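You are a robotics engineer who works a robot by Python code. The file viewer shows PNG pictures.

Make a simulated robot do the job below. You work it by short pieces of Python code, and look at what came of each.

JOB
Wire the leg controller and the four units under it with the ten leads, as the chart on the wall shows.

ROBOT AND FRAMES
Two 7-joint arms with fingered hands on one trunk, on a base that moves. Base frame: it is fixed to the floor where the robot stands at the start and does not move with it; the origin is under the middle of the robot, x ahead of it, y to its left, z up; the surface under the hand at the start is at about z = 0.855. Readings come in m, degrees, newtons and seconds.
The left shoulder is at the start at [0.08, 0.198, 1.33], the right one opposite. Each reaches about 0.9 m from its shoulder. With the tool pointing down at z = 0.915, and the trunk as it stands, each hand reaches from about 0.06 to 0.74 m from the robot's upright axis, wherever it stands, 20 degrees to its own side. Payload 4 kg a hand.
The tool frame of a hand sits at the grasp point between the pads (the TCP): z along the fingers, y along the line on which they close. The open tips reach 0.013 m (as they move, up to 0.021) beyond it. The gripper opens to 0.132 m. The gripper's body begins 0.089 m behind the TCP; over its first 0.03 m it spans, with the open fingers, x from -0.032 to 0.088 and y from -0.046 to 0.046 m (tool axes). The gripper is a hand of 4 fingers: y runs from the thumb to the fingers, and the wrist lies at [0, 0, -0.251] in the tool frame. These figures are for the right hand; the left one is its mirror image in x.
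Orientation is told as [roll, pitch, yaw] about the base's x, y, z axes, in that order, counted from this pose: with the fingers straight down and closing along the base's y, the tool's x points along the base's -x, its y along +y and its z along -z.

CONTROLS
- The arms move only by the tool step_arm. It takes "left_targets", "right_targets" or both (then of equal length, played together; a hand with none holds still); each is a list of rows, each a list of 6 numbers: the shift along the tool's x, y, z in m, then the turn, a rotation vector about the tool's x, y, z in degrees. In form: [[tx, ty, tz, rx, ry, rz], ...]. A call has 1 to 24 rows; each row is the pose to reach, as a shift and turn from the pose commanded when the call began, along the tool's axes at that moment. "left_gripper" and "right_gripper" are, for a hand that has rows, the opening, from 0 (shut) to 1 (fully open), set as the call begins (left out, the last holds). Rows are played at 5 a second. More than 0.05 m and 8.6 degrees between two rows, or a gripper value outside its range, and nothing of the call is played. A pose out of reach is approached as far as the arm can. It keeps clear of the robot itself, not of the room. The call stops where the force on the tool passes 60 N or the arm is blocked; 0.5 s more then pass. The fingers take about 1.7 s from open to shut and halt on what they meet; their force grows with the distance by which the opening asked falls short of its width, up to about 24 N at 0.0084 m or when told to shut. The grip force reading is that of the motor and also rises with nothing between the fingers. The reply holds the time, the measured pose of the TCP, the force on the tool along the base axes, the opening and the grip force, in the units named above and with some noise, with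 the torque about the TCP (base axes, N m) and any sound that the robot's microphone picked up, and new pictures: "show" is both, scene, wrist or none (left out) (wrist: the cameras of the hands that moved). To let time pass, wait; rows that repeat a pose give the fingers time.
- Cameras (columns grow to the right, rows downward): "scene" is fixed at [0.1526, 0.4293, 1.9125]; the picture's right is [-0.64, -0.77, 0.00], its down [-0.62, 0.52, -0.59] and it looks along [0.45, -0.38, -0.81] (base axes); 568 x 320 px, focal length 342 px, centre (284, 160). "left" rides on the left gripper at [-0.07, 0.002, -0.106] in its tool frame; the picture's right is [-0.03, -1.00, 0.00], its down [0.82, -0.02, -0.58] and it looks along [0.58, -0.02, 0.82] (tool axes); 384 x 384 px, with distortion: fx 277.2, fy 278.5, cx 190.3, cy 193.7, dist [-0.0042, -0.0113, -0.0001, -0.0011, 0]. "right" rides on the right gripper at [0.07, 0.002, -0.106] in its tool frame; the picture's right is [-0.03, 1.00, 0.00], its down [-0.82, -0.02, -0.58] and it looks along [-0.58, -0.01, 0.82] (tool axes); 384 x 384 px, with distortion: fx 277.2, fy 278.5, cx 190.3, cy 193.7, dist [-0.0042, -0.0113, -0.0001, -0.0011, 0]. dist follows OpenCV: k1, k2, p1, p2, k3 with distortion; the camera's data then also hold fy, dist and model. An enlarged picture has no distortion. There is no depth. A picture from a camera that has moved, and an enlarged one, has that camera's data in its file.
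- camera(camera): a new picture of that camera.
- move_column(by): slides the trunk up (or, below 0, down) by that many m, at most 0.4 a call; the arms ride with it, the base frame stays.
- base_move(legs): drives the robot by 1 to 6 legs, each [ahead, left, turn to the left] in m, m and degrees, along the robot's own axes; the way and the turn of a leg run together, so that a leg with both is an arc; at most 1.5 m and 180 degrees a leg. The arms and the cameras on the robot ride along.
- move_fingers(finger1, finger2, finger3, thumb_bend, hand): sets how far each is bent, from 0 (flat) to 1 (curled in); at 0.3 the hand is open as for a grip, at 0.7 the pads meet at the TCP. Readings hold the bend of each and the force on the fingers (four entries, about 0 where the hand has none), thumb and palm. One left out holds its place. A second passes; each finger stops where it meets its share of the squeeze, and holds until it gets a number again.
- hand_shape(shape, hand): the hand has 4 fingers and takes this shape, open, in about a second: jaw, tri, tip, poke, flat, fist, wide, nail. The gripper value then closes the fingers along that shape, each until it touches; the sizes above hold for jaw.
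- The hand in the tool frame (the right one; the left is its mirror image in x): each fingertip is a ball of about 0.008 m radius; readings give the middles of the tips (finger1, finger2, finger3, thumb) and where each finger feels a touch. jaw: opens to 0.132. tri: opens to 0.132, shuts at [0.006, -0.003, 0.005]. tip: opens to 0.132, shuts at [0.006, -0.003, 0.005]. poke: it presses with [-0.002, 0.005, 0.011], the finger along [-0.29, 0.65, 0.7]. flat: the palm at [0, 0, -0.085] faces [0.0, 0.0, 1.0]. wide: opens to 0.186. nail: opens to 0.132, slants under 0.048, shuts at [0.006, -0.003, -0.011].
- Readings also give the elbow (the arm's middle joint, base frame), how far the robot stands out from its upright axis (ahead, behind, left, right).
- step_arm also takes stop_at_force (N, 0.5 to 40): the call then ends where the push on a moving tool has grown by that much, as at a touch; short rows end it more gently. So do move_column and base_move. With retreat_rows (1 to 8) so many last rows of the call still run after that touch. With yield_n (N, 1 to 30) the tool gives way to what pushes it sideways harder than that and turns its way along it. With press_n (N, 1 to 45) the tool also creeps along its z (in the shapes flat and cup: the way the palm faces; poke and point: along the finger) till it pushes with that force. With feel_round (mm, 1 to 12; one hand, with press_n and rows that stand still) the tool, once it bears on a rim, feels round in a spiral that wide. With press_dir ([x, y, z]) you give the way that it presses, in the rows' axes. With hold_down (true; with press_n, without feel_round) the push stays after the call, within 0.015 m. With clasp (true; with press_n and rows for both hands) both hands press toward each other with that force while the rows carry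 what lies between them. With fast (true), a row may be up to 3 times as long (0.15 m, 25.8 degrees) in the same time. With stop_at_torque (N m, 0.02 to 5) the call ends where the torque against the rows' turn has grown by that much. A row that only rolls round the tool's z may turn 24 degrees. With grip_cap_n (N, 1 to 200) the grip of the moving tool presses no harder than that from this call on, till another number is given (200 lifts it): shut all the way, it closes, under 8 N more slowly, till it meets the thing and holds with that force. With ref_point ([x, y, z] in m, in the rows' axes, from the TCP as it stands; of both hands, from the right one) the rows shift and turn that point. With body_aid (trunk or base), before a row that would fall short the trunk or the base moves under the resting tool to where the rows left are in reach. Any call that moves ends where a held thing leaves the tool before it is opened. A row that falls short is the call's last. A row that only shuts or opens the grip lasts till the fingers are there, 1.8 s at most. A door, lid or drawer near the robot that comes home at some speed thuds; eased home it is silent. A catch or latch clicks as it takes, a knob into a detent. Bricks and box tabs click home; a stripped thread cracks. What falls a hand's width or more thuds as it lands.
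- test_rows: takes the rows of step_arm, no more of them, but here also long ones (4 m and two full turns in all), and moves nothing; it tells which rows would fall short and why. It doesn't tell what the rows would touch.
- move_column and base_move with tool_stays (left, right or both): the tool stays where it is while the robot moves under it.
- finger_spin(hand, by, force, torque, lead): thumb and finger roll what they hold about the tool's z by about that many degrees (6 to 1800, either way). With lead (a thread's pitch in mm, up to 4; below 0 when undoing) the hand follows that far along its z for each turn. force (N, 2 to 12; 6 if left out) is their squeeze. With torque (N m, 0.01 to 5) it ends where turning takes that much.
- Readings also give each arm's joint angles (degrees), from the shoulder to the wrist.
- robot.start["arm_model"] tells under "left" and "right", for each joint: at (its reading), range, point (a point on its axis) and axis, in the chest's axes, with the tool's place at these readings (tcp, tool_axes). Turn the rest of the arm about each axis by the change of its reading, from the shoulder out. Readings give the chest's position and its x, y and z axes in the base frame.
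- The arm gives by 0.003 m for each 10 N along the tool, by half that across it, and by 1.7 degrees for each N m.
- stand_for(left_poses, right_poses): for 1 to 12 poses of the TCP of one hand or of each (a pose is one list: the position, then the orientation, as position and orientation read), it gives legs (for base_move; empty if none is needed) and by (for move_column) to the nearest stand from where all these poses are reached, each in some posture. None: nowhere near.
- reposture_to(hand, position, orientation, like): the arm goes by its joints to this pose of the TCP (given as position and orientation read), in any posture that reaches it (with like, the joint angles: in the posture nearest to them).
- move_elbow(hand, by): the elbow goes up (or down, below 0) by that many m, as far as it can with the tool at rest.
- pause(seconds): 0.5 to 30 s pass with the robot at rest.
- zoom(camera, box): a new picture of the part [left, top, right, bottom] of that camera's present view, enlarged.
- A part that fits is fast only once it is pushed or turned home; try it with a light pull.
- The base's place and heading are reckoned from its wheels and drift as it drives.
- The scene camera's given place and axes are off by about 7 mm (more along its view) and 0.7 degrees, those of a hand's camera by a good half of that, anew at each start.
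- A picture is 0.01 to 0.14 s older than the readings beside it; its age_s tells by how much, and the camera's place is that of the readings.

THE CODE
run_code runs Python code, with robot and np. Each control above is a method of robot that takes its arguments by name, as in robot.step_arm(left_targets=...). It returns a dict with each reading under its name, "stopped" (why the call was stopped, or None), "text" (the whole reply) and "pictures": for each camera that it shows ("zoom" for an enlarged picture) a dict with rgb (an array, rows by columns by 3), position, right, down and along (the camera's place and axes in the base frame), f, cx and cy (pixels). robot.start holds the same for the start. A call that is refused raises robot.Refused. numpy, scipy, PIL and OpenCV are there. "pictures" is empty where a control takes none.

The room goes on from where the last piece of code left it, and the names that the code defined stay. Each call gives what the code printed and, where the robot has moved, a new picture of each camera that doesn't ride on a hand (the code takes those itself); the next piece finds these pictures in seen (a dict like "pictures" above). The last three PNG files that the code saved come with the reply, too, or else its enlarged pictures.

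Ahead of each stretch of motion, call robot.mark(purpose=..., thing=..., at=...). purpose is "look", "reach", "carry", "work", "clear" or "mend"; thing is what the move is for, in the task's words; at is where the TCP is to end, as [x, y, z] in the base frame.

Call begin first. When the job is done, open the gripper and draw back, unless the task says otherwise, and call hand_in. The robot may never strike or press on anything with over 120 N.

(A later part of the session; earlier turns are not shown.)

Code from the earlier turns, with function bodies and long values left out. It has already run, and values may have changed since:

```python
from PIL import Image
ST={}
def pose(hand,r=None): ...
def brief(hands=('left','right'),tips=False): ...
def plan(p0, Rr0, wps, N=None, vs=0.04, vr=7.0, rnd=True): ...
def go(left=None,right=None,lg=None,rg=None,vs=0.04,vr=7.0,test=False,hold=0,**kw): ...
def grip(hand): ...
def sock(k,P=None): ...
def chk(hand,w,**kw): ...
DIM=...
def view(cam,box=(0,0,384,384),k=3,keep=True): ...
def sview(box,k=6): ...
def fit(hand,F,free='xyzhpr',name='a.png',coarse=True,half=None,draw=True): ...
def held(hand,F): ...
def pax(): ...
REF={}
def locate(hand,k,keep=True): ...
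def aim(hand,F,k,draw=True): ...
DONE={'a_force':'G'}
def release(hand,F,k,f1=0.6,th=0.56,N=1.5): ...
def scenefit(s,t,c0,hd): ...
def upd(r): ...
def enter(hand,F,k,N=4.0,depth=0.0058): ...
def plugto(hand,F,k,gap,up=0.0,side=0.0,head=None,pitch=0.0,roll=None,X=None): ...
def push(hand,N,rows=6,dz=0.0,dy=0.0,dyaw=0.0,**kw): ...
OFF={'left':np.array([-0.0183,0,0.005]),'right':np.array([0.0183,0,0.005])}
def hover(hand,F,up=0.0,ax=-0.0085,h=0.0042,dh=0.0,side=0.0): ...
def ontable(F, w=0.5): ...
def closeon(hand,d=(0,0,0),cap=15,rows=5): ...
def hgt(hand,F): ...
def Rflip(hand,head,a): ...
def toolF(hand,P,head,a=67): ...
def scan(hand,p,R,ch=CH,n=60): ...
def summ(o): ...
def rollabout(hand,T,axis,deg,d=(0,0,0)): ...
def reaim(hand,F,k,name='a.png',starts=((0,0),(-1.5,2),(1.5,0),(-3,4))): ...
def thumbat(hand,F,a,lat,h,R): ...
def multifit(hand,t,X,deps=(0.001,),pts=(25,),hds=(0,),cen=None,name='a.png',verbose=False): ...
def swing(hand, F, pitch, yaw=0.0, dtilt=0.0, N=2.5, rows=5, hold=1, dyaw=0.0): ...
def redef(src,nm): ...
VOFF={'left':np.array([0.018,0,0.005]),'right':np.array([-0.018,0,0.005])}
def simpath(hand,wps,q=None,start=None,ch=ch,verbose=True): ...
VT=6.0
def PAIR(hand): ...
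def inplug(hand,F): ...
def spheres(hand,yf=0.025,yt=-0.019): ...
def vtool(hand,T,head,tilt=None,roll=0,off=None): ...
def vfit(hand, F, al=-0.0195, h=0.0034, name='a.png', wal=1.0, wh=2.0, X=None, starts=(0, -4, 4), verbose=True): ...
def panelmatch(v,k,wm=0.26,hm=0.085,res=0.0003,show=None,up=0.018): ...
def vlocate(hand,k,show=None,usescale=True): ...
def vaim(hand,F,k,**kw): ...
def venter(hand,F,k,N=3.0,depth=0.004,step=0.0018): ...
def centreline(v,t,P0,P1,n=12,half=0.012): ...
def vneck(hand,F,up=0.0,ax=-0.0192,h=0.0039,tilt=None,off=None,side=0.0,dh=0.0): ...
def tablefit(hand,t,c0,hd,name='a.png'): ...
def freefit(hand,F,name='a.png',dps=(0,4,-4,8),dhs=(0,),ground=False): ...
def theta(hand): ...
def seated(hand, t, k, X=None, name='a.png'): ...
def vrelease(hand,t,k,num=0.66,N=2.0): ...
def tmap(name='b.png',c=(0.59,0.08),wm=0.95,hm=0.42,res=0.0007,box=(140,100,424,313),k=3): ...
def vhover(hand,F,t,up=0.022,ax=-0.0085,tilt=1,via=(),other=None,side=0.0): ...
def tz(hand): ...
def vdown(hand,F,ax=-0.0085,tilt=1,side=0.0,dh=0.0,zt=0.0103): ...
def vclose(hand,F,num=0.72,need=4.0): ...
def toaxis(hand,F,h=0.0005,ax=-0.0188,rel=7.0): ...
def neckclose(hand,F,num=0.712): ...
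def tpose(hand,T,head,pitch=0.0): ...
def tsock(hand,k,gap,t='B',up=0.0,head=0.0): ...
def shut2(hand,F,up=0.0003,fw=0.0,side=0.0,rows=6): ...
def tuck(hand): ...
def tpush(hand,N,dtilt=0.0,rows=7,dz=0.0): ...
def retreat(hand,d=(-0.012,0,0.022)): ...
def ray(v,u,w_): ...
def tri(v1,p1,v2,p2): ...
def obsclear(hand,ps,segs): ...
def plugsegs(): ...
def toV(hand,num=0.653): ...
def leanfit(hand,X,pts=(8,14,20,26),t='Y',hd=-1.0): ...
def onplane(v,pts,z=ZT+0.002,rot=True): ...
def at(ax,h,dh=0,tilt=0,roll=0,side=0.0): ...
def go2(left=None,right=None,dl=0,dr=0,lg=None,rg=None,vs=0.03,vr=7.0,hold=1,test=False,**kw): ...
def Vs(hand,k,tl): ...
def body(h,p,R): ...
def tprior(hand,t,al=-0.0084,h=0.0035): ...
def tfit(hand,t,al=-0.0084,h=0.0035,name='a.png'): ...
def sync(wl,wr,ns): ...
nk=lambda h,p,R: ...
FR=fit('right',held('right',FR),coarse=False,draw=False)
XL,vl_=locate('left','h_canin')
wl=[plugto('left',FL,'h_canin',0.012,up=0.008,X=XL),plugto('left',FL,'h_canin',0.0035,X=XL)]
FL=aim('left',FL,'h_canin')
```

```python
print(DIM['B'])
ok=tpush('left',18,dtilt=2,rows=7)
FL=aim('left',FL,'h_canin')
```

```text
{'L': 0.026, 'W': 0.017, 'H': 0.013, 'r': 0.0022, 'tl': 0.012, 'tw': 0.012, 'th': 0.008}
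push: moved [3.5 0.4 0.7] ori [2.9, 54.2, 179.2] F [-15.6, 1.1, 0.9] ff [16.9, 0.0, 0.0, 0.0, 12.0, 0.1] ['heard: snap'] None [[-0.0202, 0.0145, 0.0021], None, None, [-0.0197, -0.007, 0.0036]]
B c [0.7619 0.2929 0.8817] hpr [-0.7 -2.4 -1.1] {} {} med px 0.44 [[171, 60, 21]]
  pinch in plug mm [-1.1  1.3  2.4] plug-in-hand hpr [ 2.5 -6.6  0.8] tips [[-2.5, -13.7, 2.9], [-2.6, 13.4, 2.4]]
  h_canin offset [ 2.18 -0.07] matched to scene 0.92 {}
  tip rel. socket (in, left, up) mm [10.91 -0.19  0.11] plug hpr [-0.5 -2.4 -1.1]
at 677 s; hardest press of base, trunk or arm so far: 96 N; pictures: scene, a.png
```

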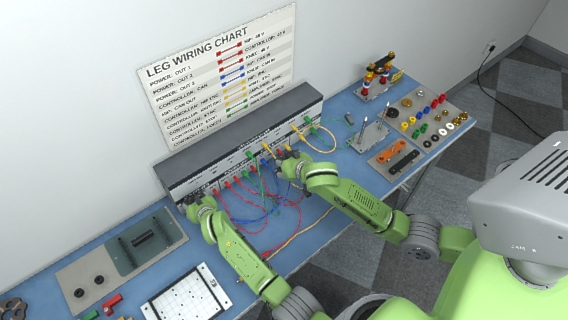

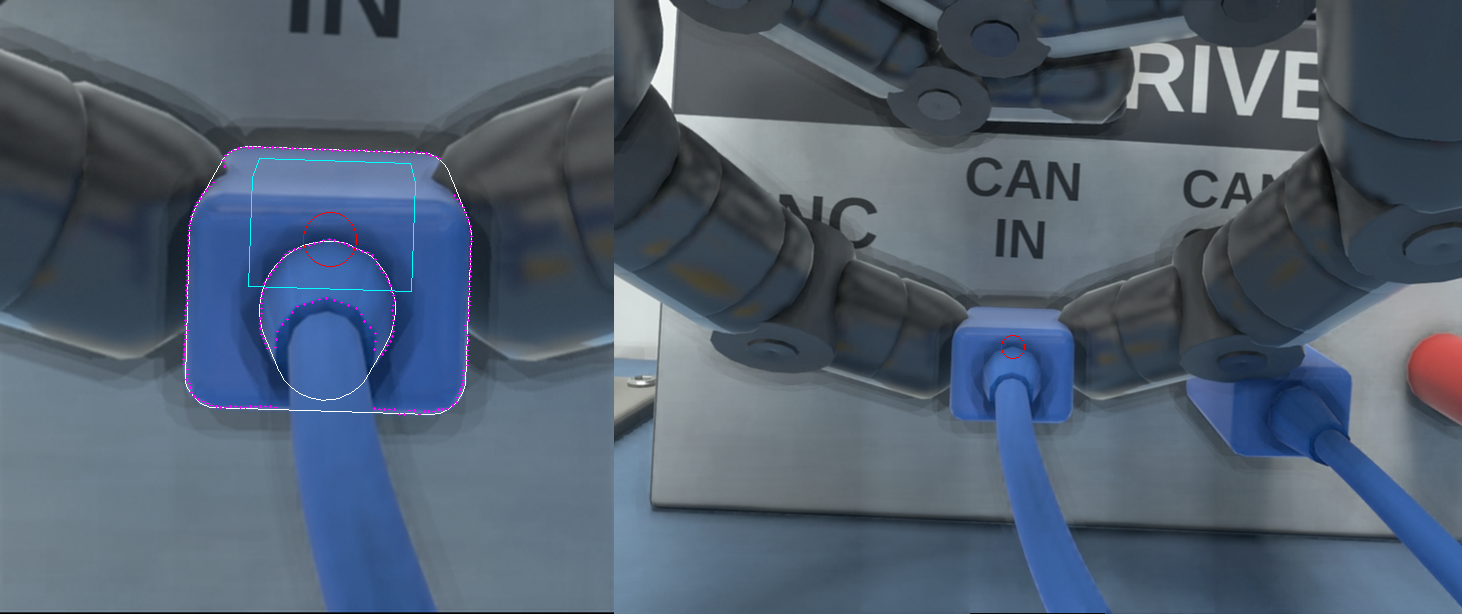

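```python
FL=release('left',FL,'h_canin',f1=0.63,th=0.58,N=2)
print(DONE.get('h_canin'))
v=view('left',(40,40,344,344),k=3,keep=False); Image.fromarray(v['rgb']).save('a.png')
```

```text
pull: moved mm [-2.  -0.6 -0.6] F [4.7, -0.1, -1.0] mean [-0.38, 1.42, 0.54] [] None
B c [0.7635 0.2928 0.8805] hpr [-0.7 -1.7 -0.6] {} {} med px 0.42 [[172, 59, 21]]
  pinch in plug mm [-4.4  0.8  2.7] plug-in-hand hpr [ 2.2 -7.   1.2] tips [[-5.2, -14.7, 2.1], [-5.7, 13.9, 2.8]]
  h_canin offset [2.38 0.77] matched to scene 0.92 {}
  tip rel. socket (in, left, up) mm [12.51 -0.14  0.12] plug hpr [-0.5 -1.7 -0.6]
t 679.4 stopped: None
  left [0.7645 0.2942 0.9032] [3.0, 55.0, 179.4] F [-0.5, 0.3, 1.6] open 0.0265 grip 1.5 ff [2.5, 0.1, 0.0, 0.0, 0.1, 0.0] q [  6.  -5.  56.  46.  25. -50. -89.]
    tips [[-0.0187, 0.0173, 0.0042], [0.0181, -0.0188, -0.0453], [0.0175, 0.0115, -0.0179], [-0.0191, -0.0236, 0.0042]] [0.65, 1.0, 0.84, 0.39]
   ['hardest press of base, trunk or arm so far: 96 N', 'stops so far: 2']
B
at 680 s; hardest press of base, trunk or arm so far: 96 N; pictures: scene, a.png
```

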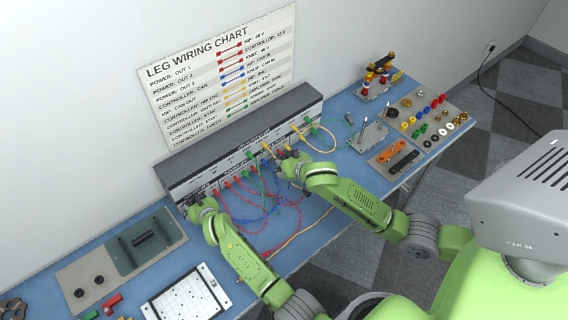

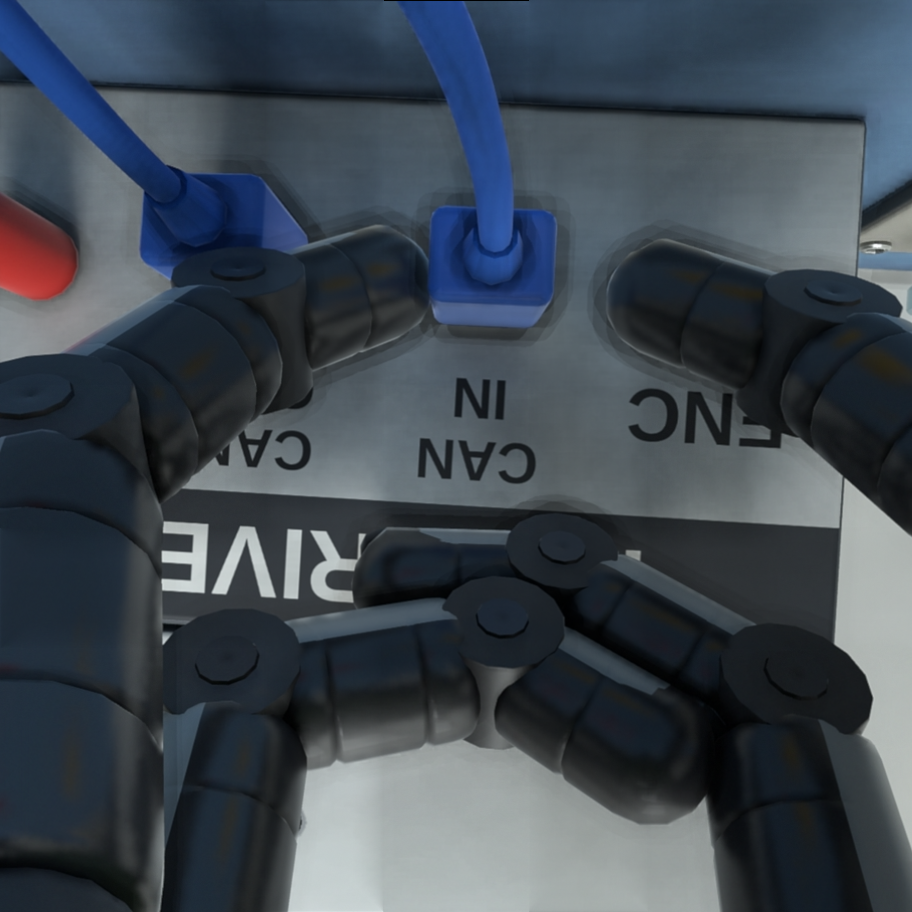

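```python
sview((140,100,424,313),k=6); tmap('b.png',k=6,res=0.0006,wm=0.8,hm=0.42,c=(0.59,0.05))
```

```text
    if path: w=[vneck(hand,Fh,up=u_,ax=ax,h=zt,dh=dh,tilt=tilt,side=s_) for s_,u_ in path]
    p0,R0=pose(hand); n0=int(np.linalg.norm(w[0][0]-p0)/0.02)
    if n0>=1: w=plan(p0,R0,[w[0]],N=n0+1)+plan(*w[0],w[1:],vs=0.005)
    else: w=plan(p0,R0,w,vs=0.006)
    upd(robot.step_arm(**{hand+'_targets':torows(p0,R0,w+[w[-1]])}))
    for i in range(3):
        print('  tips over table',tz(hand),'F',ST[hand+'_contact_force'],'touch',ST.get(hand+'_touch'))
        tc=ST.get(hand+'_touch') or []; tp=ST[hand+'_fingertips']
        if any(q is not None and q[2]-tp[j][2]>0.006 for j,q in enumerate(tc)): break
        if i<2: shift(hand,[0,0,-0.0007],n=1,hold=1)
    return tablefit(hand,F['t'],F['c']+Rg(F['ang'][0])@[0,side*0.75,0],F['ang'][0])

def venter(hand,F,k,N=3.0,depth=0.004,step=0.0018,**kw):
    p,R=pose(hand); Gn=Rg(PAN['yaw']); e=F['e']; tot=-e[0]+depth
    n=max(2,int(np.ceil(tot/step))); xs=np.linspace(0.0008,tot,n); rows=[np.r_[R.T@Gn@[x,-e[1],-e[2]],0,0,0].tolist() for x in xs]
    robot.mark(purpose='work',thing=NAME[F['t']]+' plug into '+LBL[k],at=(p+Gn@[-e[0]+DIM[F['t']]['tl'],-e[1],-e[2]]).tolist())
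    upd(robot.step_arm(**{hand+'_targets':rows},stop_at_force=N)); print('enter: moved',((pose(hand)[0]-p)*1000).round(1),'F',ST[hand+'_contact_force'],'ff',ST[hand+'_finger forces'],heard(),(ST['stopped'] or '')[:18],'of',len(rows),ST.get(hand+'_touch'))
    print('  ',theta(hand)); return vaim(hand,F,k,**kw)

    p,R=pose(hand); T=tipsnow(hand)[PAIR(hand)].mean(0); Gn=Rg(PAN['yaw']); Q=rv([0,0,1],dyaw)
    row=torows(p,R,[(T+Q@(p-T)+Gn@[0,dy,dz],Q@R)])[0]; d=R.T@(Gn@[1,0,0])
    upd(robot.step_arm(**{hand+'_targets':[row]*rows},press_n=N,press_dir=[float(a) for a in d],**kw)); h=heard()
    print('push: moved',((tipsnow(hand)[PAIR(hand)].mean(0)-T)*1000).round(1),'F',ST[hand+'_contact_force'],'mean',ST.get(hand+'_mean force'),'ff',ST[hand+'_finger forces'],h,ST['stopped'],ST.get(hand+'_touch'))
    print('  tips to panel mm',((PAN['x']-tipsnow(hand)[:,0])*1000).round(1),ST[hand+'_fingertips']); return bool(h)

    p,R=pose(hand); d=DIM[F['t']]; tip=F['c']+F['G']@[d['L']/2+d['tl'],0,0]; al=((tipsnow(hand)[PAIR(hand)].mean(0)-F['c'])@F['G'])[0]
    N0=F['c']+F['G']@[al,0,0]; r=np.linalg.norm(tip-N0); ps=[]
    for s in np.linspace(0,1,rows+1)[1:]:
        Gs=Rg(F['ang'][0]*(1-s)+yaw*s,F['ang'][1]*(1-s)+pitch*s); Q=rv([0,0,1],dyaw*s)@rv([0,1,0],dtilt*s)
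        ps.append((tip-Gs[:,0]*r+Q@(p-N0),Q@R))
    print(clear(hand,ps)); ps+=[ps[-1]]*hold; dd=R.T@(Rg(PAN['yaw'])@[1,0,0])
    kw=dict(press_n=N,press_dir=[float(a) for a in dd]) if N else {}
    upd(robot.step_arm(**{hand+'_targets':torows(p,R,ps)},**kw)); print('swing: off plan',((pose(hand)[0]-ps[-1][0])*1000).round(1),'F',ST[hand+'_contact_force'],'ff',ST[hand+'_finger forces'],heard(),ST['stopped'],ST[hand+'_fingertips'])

at 680 s; hardest press of base, trunk or arm so far: 96 N; pictures: b.png
```

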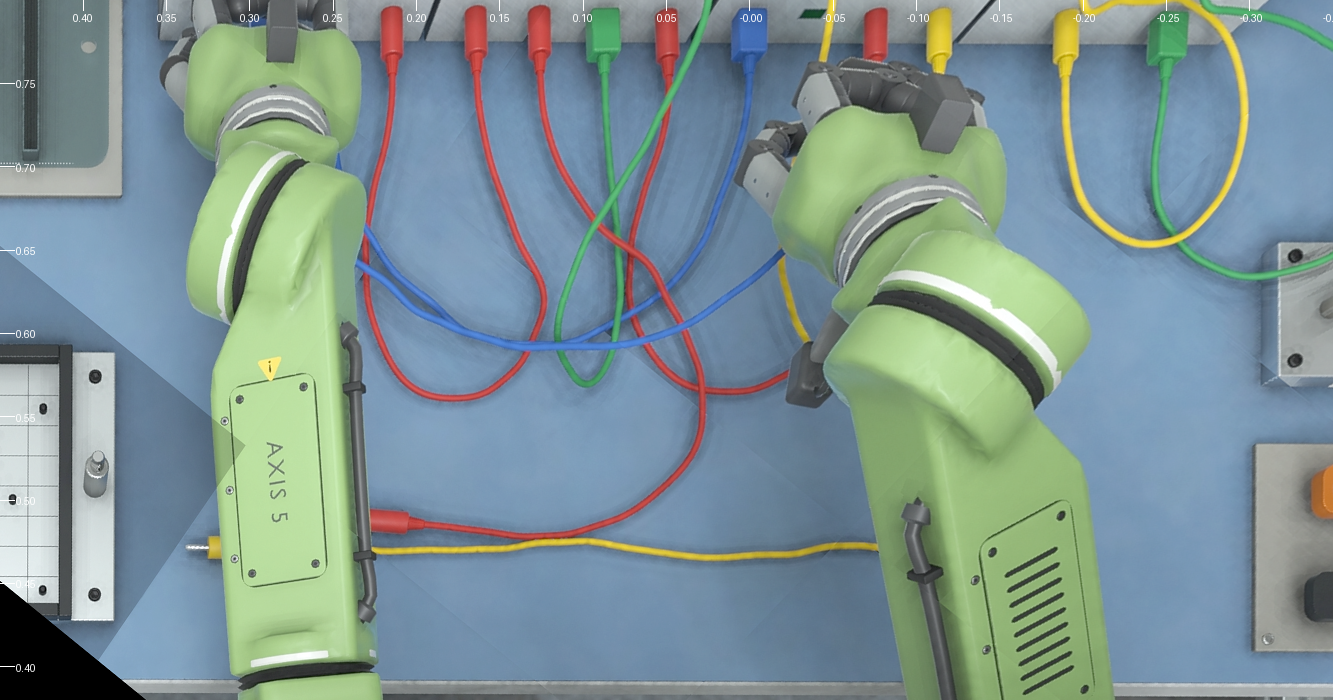

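```python
brief(('left','right'),tips=True); print(grip('right'), FR['c'], FR['ang'])
```

```text
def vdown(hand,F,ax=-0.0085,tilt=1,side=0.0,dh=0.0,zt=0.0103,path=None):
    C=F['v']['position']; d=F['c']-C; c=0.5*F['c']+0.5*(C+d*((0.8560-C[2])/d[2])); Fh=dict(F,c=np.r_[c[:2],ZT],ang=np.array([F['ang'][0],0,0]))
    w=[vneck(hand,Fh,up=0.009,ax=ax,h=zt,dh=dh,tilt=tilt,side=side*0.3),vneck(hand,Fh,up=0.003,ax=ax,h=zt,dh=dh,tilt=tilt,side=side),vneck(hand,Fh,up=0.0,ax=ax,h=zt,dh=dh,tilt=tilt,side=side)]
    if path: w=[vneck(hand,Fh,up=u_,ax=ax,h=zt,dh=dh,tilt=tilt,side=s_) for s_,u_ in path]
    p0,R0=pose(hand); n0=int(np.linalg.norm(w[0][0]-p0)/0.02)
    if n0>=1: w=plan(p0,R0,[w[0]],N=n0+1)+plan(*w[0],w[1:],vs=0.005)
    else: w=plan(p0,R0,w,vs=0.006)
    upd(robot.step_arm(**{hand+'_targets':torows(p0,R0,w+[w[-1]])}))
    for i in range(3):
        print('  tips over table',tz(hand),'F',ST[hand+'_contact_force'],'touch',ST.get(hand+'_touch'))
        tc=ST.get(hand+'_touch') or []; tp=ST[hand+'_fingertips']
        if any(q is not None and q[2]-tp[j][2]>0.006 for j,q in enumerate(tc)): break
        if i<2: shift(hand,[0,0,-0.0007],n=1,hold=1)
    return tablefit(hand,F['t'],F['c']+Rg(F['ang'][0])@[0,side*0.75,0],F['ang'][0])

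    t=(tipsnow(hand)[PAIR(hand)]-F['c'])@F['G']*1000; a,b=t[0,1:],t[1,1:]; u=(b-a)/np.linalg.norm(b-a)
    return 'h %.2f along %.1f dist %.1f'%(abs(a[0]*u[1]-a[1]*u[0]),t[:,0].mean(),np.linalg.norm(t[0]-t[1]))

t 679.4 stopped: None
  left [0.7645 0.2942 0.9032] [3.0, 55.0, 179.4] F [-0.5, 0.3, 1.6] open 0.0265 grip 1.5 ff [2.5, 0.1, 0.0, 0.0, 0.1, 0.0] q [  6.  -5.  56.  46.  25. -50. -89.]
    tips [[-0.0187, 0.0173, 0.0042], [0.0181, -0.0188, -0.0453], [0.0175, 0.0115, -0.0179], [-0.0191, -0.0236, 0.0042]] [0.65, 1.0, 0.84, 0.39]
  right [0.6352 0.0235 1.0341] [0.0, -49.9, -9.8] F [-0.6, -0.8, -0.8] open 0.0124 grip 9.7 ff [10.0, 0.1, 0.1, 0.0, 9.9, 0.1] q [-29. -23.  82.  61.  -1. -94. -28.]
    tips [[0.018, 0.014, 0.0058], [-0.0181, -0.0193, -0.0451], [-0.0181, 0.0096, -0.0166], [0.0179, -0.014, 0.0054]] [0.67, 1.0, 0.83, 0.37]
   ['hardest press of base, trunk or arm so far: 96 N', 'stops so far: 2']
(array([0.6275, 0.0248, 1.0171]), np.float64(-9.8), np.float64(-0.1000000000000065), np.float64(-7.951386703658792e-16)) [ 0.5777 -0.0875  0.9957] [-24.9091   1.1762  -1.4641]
at 680 s; hardest press of base, trunk or arm so far: 96 N; pictures: none, as the robot has not moved
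```

```python
print(VT,VOFF,OFF)
p,R=pose('left')
wl=[(p+[-0.010,0.002,0.018],R),(p+[-0.06,0.03,0.06],R),vtool('left',[0.52,0.40,0.97],60,10)]
FR=held('right',FR)
pr,Rr=pose('right')
wr=[tpose('right',[0.645,0.13,1.022],-3),tsock('right','c_can',0.034,up=0.04)]
print(wr[-1][0])
chk('left',wl); chk('right',wr)
print(obsclear('left',plan(p,R,wl,vs=0.004,vr=2),{k:v for k,v in plugsegs().items() if k.startswith('h_')}))
PS=go2(left=wl,right=wr,dr=9,test=True)
```

```text
6.0 {'left': array([0.018, 0.   , 0.005]), 'right': array([-0.018,  0.   ,  0.005])} {'left': array([-0.0183,  0.    ,  0.005 ]), 'right': array([0.0183, 0.    , 0.005 ])}
[0.7177 0.1994 1.0306]
left clearance mm {'panel': (6.1, 'f3_0')}
right clearance mm {}
{'h_48': (31.0, 'f1_0'), 'h_48_n': (30.4, 'f1_1'), 'h_canout': (0.9, 'f1_0'), 'h_canout_n': (4.9, 'f1_0'), 'h_canin': (8.5, 'th_0'), 'h_canin_n': (13.0, 'th_0')}
17 rows: every row is in reach
 min centre distance of the hands 0.154
at 680 s; hardest press of base, trunk or arm so far: 96 N; pictures: scene
```

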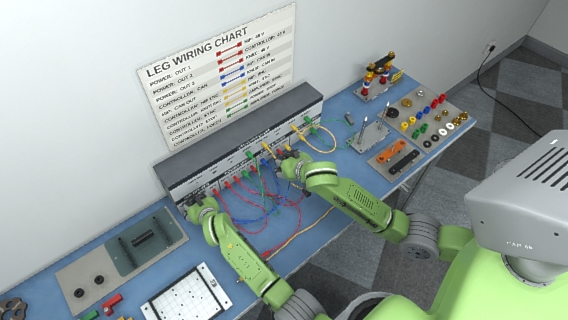

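```python
wl=[(p+[-0.010,0.002,0.018],R),(p+[-0.06,0.03,0.06],R),vtool('left',[0.51,0.42,0.975],70,4)]
PS=go2(left=wl,right=wr,dr=9,test=True)
robot.mark(purpose='carry',thing='blue plug to CONTROLLER CAN',at=wr[-1][0].tolist())
go2(left=wl,right=wr,dr=9)
brief(('left','right'))
FR=aim('right',FR,'c_can')
```

```text
17 rows: every row is in reach
 min centre distance of the hands 0.164
t 683.5 stopped: None
  left [0.5015 0.4008 0.9791] [0.1, 4.4, -110.0] F [0.5, 0.1, 0.2] open 0.0291 grip 0.1 ff [0.0, 0.0, 0.0, 0.1, 0.1, 0.0] q [  17.  -21.   96.   43.   61. -154.   26.]
  right [0.7161 0.1985 1.0308] [-0.1, -50.2, 0.1] F [-0.2, 0.5, 0.4] open 0.0124 grip 9.8 ff [9.9, 0.0, 0.0, 0.0, 9.9, 0.0] q [-39.  18.  59.  32.  -7. -82. -28.]
   ["left joints allow a turn about the tool's z of: [200.0, -140.0]", "right joints allow a turn about the tool's z of: [200.0, -140.0]", 'hardest press of base, trunk or arm so far: 96 N', 'stops so far: 2']
B c [0.7166 0.199  1.0103] hpr [-0.4  2.2 -1.3] {} {} med px 0.26 [[160, 59, 21]]
  pinch in plug mm [-8.  -0.6  3.7] plug-in-hand hpr [-0.5  2.  -1.2] tips [[-7.5, 13.4, 3.5], [-7.5, -14.6, 3.2]]
  c_can offset [ 2.65 -0.7 ] matched to scene 0.54 {'c_hipenc': [2.67, -0.33], 'c_48': [2.39, -0.14]}
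  tip rel. socket (in, left, up) mm [-34.09  -0.29  40.24] plug hpr [-0.2  2.2 -1.3]
at 683 s; hardest press of base, trunk or arm so far: 96 N; pictures: scene, a.png
```

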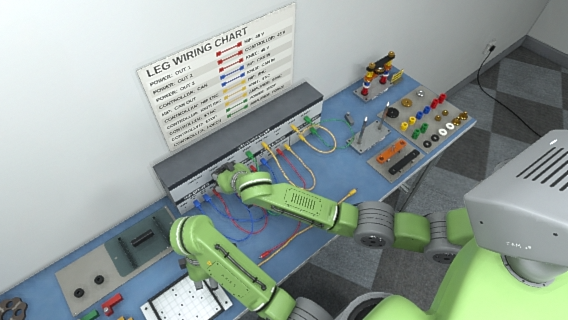

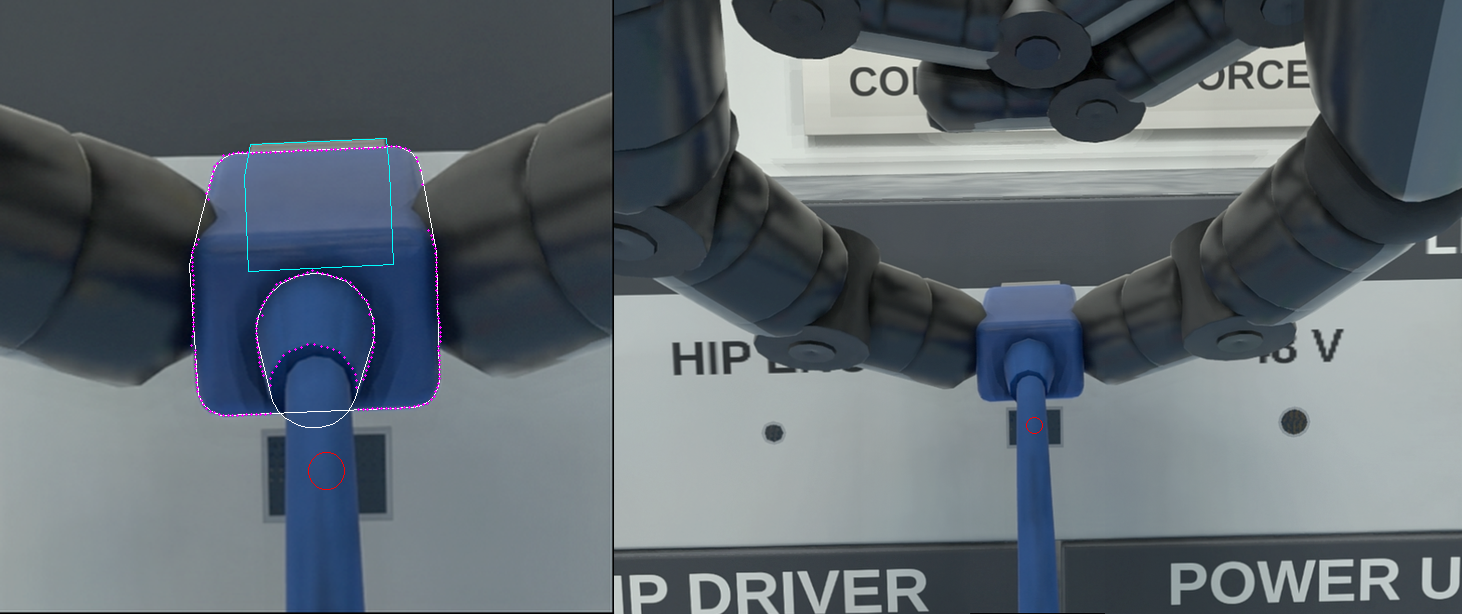

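```python
X,v=locate('right','c_can'); ex,ey,nn=pax(); print(ex,ey)
d=np.array([2.55,-0.25])/1000; REF['c_can']=(v,d); X=sock('c_can')+d[0]*ex+d[1]*ey
w=[plugto('right',FR,'c_can',0.014,up=0.008,X=X,pitch=0.5),plugto('right',FR,'c_can',0.0035,X=X,pitch=0.5)]
chk('right',w); print(obsclear('right',plan(*pose('right'),w,vs=0.004,vr=2),{k:v for k,v in plugsegs().items() if k.startswith('c_stop')}))
go(right=w,test=True)
go(right=w,vs=0.015,hold=1)
FR=aim('right',FR,'c_can')
```

```text
c_can offset [ 2.64 -0.7 ] matched to scene 0.55 {'c_hipenc': [2.67, -0.33], 'c_48': [2.39, -0.14]}
[-0.0039 -1.      0.    ] [ 0.  0. -1.]
right clearance mm {'panel': (18.1, 'f3_0')}
{'c_stop': (79.6, 'th_1'), 'c_stop_n': (77.9, 'th_1')}
2 rows: every row is in reach
right fingertips at the last pose, as now bent (base frame): [[0.74, 0.214, 0.974], [0.727, 0.179, 1.034], [0.748, 0.209, 1.015], [0.74, 0.186, 0.974]]
B c [0.749  0.2014 0.9697] hpr [-0.   0.5  0.2] {} {} med px 0.34 [[162, 51, 21]]
  pinch in plug mm [-8.1 -0.6  3.8] plug-in-hand hpr [-0.4  1.9 -1.2] tips [[-7.6, 13.4, 3.5], [-7.7, -14.6, 3.3]]
  c_can offset [0.87 0.48] matched to earlier view 0.09 | scene [0.87 0.48] 0.87 {}
  tip rel. socket (in, left, up) mm [-1.64  0.71  0.07] plug hpr [0.2 0.5 0.2]
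at 685 s; hardest press of base, trunk or arm so far: 96 N; pictures: scene, a.png
```

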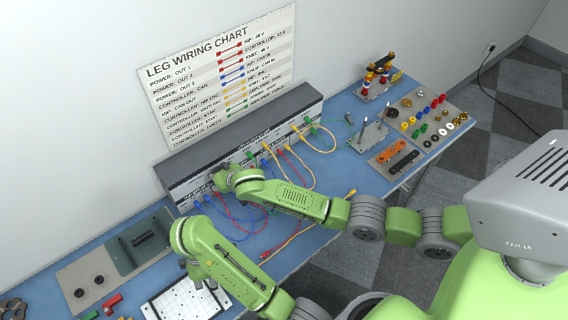

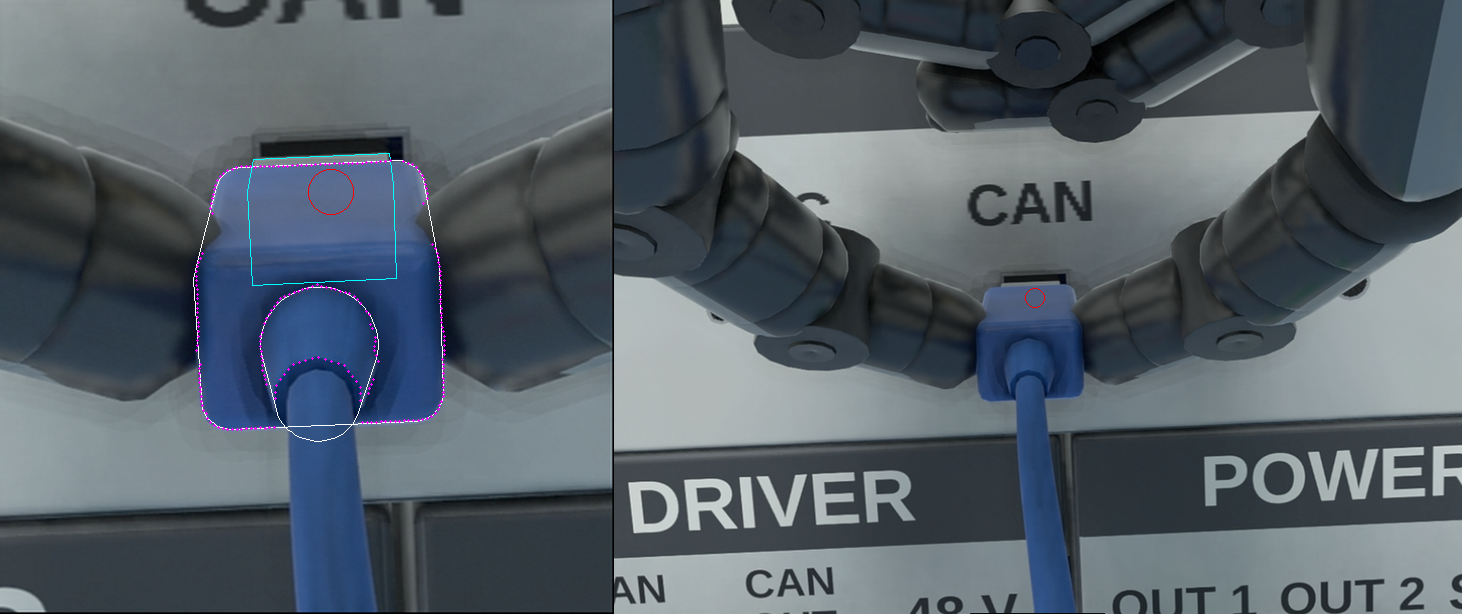

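```python
FR['e']=np.array([-0.003,0.0007,0.0])
FR=enter('right',FR,'c_can',N=4,depth=0.007)
```

```text
enter: moved [ 7.4 -1.6  0.5] F [-1.8, 0.2, -0.3] ff [10.2, 0.0, 0.1, 0.0, 10.0, 0.0] [] stopped in row 4 ( of 4
B c [0.7561 0.1999 0.9701] hpr [ 0.2 -0.5  0.2] {} {} med px 0.27 [[167, 57, 21]]
  pinch in plug mm [-7.9 -0.7  3.7] plug-in-hand hpr [-0.1  1.1 -1.3] tips [[-7.4, 13.3, 3.5], [-7.5, -14.7, 3.2]]
  c_can offset [1.31 0.42] matched to earlier view 0.09 | scene [1.31 0.42] 0.90 {'c_hipenc': [1.96, 0.01]}
  tip rel. socket (in, left, up) mm [ 5.43 -0.25  0.  ] plug hpr [ 0.4 -0.5  0.2]
at 687 s; hardest press of base, trunk or arm so far: 96 N; pictures: scene, a.png
```

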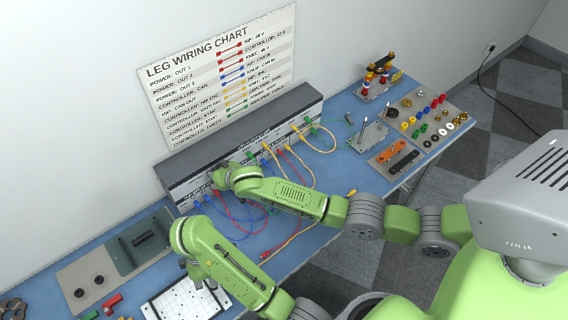

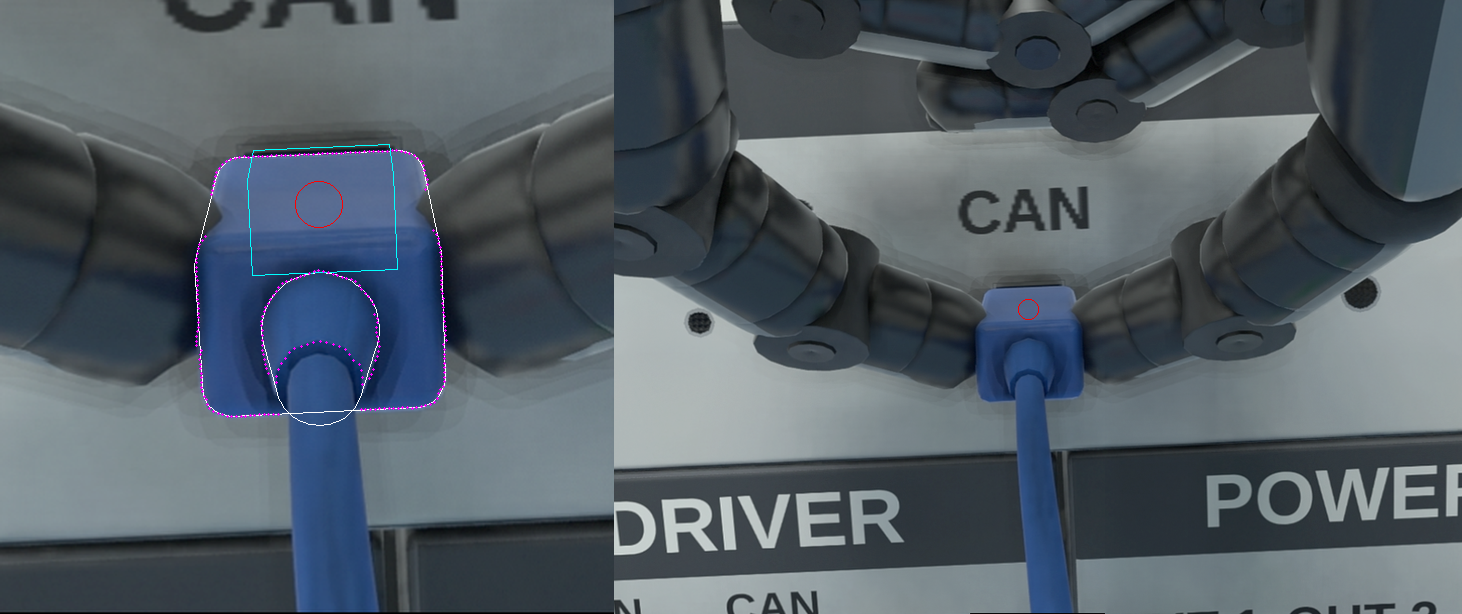

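```python
ok=tpush('right',17,dtilt=2,rows=12)
FR=aim('right',FR,'c_can')
```

```text
push: moved [9.8 0.8 0.4] ori [1.6, -49.8, -0.6] F [-13.5, -1.0, -1.3] ff [11.8, 0.0, 0.0, 0.1, 12.4, 0.0] ['heard: snap'] None [[0.0185, 0.0084, 0.0037], None, None, [0.0195, -0.0092, 0.0058]]
B c [0.7638 0.2005 0.97  ] hpr [-0.1 -1.1  0.3] {} {} med px 0.36 [[155, 55, 21]]
  pinch in plug mm [-4.8 -0.5  3.5] plug-in-hand hpr [-0.8 -0.9 -0.7] tips [[-5.6, 13.8, 5.2], [-5.2, -14.9, 2.5]]
  c_can offset [1.07 0.82] matched to earlier view 0.12 | scene [1.07 0.82] 0.90 {'c_hipenc': [1.5, 0.52], 'c_48': [0.72, 0.61]}
  tip rel. socket (in, left, up) mm [13.19  0.01  0.  ] plug hpr [ 0.1 -1.1  0.3]
at 690 s; hardest press of base, trunk or arm so far: 96 N; pictures: scene, a.png
```

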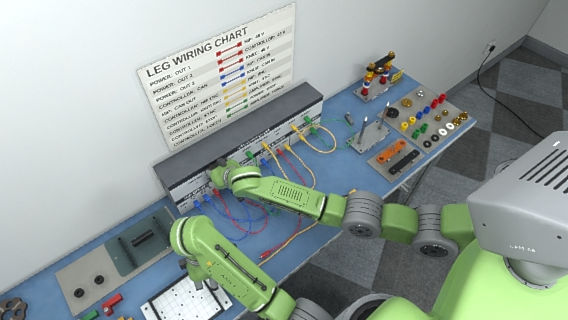

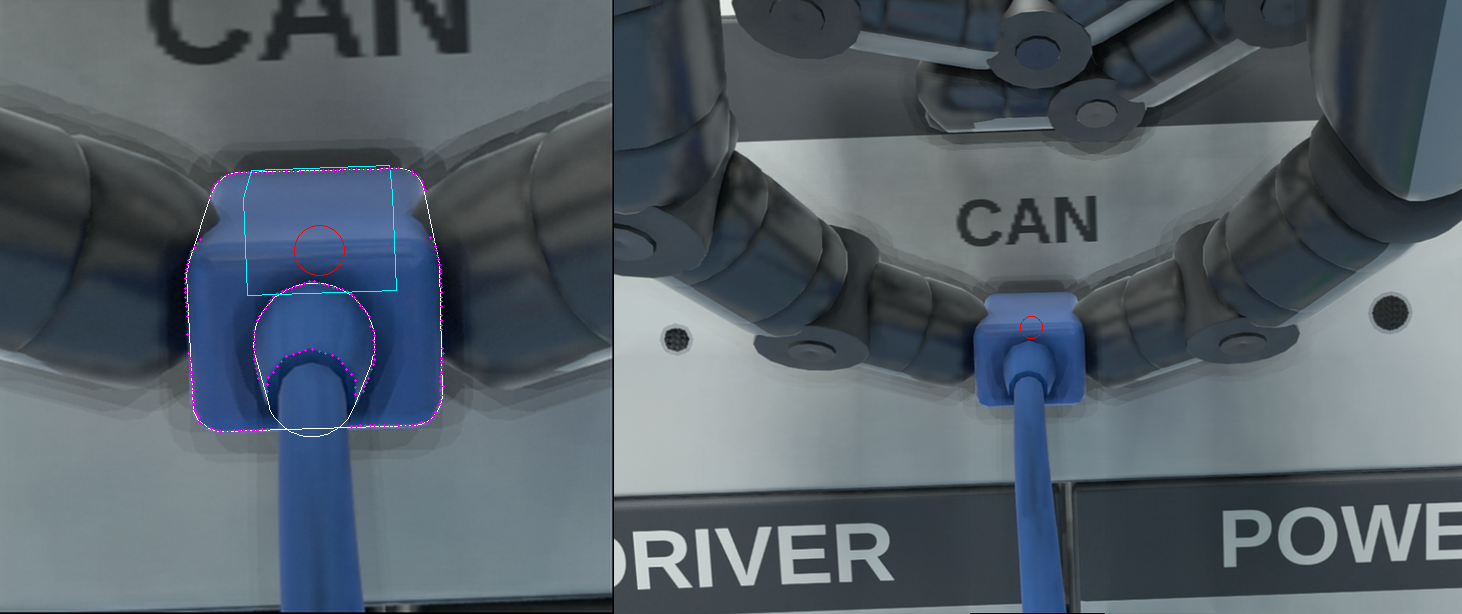

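```python
FR=release('right',FR,'c_can',f1=0.60,th=0.57,N=2)
print(DONE.get('c_can'),len(DONE))
s=sview((140,100,424,313),k=6); tmap('b.png',k=6,res=0.0006,wm=0.8,hm=0.42,c=(0.59,0.05))
```

```text
pull: moved mm [-3.7 -1.7  0.6] F [4.4, 1.6, -2.0] mean [-0.18, 0.76, -1.29] [] None
B c [0.7632 0.1995 0.9701] hpr [ 0.8 -0.3 -0. ] {} {} med px 0.30 [[161, 56, 21]]
  pinch in plug mm [-7.7 -1.   3.9] plug-in-hand hpr [ 0.3 -0.8 -1.2] tips [[-8.2, 12.2, 3.9], [-8.4, -15.0, 2.9]]
  c_can offset [1.82 0.45] matched to earlier view 0.10 | scene [1.82 0.45] 0.90 {'c_hipenc': [1.83, 0.32], 'c_48': [1.9, 0.41]}
  tip rel. socket (in, left, up) mm [12.59  0.09  0.07] plug hpr [ 1.  -0.3 -0. ]
t 692.2 stopped: None
  right [0.7614 0.1977 0.991 ] [1.7, -50.4, -0.9] F [1.7, 0.7, 0.5] open 0.0345 grip 0.0 ff [0.0, 0.0, 0.0, 0.1, 0.0, 0.0] q [-35.  28.  47.  26. -10. -70. -30.]
    tips [[0.0181, 0.0254, 0.005], [-0.0181, -0.0193, -0.0451], [-0.018, 0.0107, -0.0172], [0.017, -0.0243, 0.0043]] [0.6, 1.0, 0.84, 0.39]
   ['hardest press of base, trunk or arm so far: 96 N', 'stops so far: 2']
B 17
at 692 s; hardest press of base, trunk or arm so far: 96 N; pictures: scene, b.png
```

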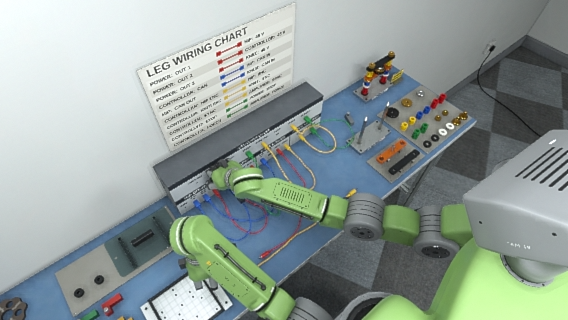

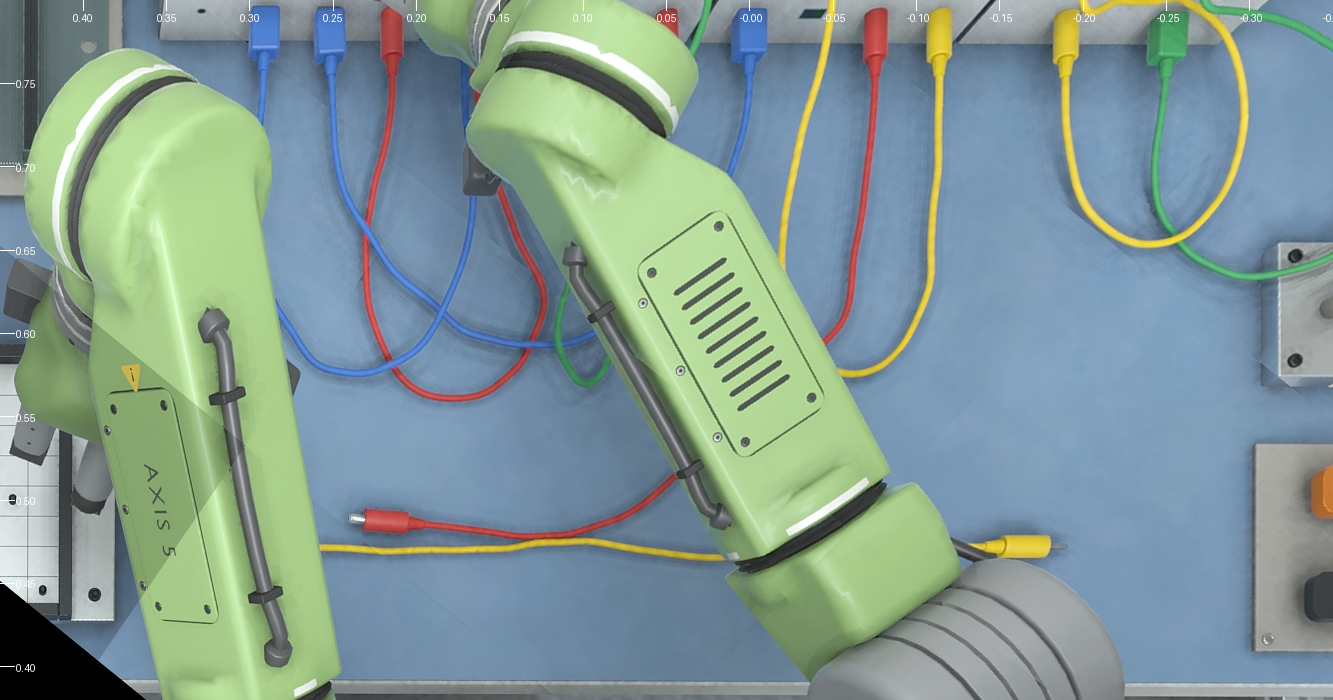

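```python
cs=robot.start['pictures']['scene']
def sbox(P,half=14):
    d=np.array(P)-np.array(cs['position']); u=284+342*(d@np.array(cs['right']))/(d@np.array(cs['along'])); v_=160+342*(d@np.array(cs['down']))/(d@np.array(cs['along']))
    return (int(u-half*1.6),int(v_-half),int(u+half*1.6),int(v_+half))
s=sview((140,100,424,313),k=6)
FL=scenefit(s,'R',(0.487,0.218),85); print(FL['c'],FL['ang'])
```

```text
R c [0.486  0.2192 0.8565] head/pitch/roll [85.2  0.   0. ] {} med px 0.34 [166]
[0.486  0.2192 0.8565] [85.1537  0.      0.    ]
at 692 s; hardest press of base, trunk or arm so far: 96 N; pictures: 3649_zoom.png, 3650_zoom.png, 3651_zoom.png
```

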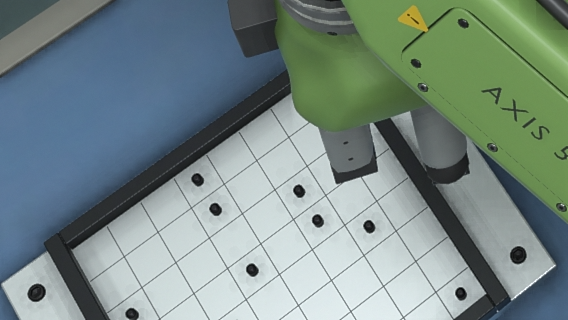

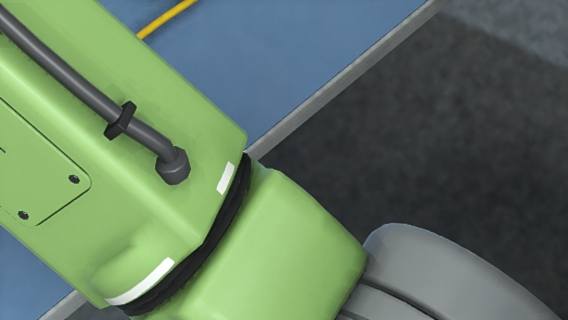

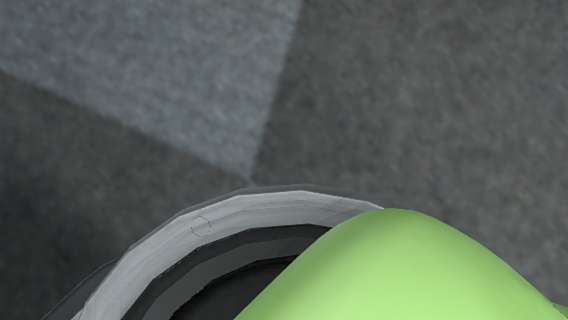

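```python
pr,Rr=pose('right')
wr=[(pr+[-0.012,0,0.022],Rr),(pr+[-0.06,-0.03,0.07],Rr),vtool('right',[0.53,-0.14,1.02],-45,8)]
chk('right',wr); print(obsclear('right',plan(pr,Rr,wr,vs=0.004,vr=2),{k:v for k,v in plugsegs().items() if k in('c_stop','c_can','c_can_n','c_stop_n')}))
F0=dict(FL,c=FL['c']+[-0.001,-0.001,0])
wl=[vneck('left',F0,up=0.06,ax=-0.008,tilt=2,off=VOFF['left']),vneck('left',F0,up=0.02,ax=-0.008,tilt=2,off=VOFF['left'])]
PS=go2(left=wl,right=wr,dl=9,test=True)
r=go(left=wl+[vneck('left',F0,up=0.0,ax=-0.008,tilt=2,off=VOFF['left']),vtool('left',[0.52,0.19,0.90],50,2),vtool('left',[0.555,0.17,0.864],25,2)],test=True)
```

```text
right clearance mm {'panel': (7.2, 'f3_0')}
{'c_stop': (74.7, 'th_1'), 'c_stop_n': (74.9, 'th_1'), 'c_can': (9.1, 'th_0'), 'c_can_n': (12.1, 'th_0')}
19 rows: right hand would fall short: row 15, 16, 17, 18, 19 (row 15: joint 3, 6 at its end (1 is at the shoulder); short by 0.02 m and 4.0 degrees; the last pose is in reach with the trunk moved by 0.05 m; with body_aid the robot looks for a place from which the rows are in reach)
 min centre distance of the hands 0.176
16 rows: left hand would fall short: row 5, 6, 7, 8, 9, 10, 11, 12, 13, 14, 15, 16 (row 5: the arm would meet the other arm; short by 0.032 m and 2.0 degrees; the last pose is in reach with the trunk moved by 0.1 m; with body_aid the robot looks for a place from which the rows are in reach)
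left fingertips at the last pose, as now bent (base frame): [[0.531, 0.137, 0.862], [0.545, 0.187, 0.913], [0.559, 0.16, 0.885], [0.511, 0.178, 0.863]]
at 692 s; hardest press of base, trunk or arm so far: 96 N; pictures: scene
```

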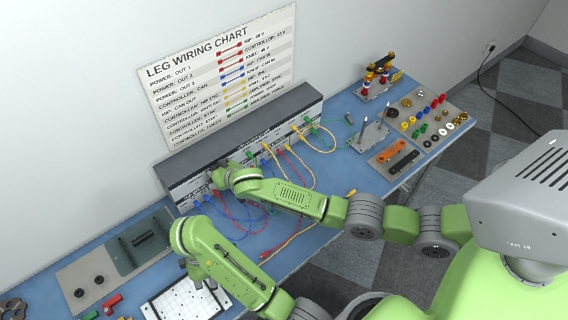

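```python
wr=[(pr+[-0.012,0,0.022],Rr),(pr+[-0.06,-0.03,0.07],Rr),vtool('right',[0.57,-0.16,1.01],-40,18)]
PS=go2(left=wl,right=wr,dl=9,test=True)
PS=go2(left=wl+[vneck('left',F0,up=0.0,ax=-0.008,tilt=2,off=VOFF['left']),vtool('left',[0.52,0.19,0.90],50,2),vtool('left',[0.555,0.17,0.864],25,2)],right=wr,dl=9,test=True)
```

```text
19 rows: every row is in reach
 min centre distance of the hands 0.176
28 rows: every row is in reach
 min centre distance of the hands 0.176
at 692 s; hardest press of base, trunk or arm so far: 96 N; pictures: scene
```

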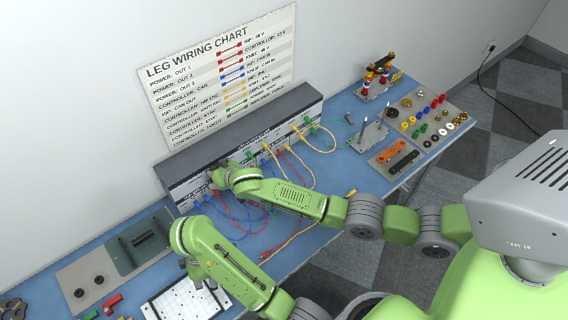

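```python
robot.mark(purpose='reach',thing='red plug for CONTROLLER 48 V',at=wl[-1][0].tolist())
toV('left')
chk('left',wl)
go2(left=wl,right=wr,dl=9)
brief(('left','right'),tips=True)
FL=tablefit('left','R',F0['c'],85.2)
v=view('left',(0,0,384,384),k=3,keep=False); Image.fromarray(v['rgb']).rotate(180).save('b.png')
```

```text
[0.05, 0.1, 0.05, 0.0] [[-0.018, 0.0994, -0.0095], [0.0186, 0.0946, -0.0062], [0.0185, -0.0993, -0.0088], [-0.0186, -0.099, -0.0123]]
[0.02, 0.58, 0.58, 0.0] [[-0.0176, 0.1024, -0.0122], [0.0179, 0.0257, 0.0105], [0.0184, -0.0262, 0.0098], [-0.0187, -0.1004, -0.0136]]
left clearance mm {'table': (16.9, 'f2_0')}
t 700.2 stopped: None
  left [0.4813 0.1912 0.8824] [-0.3, 2.1, -94.9] F [1.0, 0.3, 0.2] open 0.1878 grip 0.0 ff [0.0, 0.0, 0.0, 0.1, 0.1, 0.0] q [ -13.  -31.   88.   49.   49. -136.   59.]
    tips [[-0.0176, 0.1024, -0.0122], [0.0188, 0.0159, 0.007], [0.0183, -0.0163, 0.0058], [-0.0189, -0.1015, -0.0142]] [0.02, 0.65, 0.65, 0.0]
  right [ 0.5553 -0.1451  1.0071] [0.2, -17.8, -40.1] F [-0.5, -0.8, 0.4] open 0.0344 grip 0.3 ff [0.0, 0.0, 0.0, 0.0, 0.0, 0.1] q [  -5.  -23.   96.   48.   40. -138.    2.]
    tips [[0.0181, 0.0254, 0.005], [-0.0181, -0.0193, -0.0451], [-0.018, 0.0107, -0.0172], [0.017, -0.0243, 0.0043]] [0.6, 1.0, 0.84, 0.39]
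   ["left joints allow a turn about the tool's z of: [250.0, -110.0]", "right joints allow a turn about the tool's z of: [170.0, -190.0]", 'hardest press of base, trunk or arm so far: 96 N', 'stops so far: 2']
R [0.4858 0.2164 0.8549] head 85.2 [[171, 53, 22]] px 0.24 tips [[-6.4, -13.5, 21.1], [-6.9, 18.7, 22.4]]
at 700 s; hardest press of base, trunk or arm so far: 96 N; pictures: scene, a.png, b.png
```

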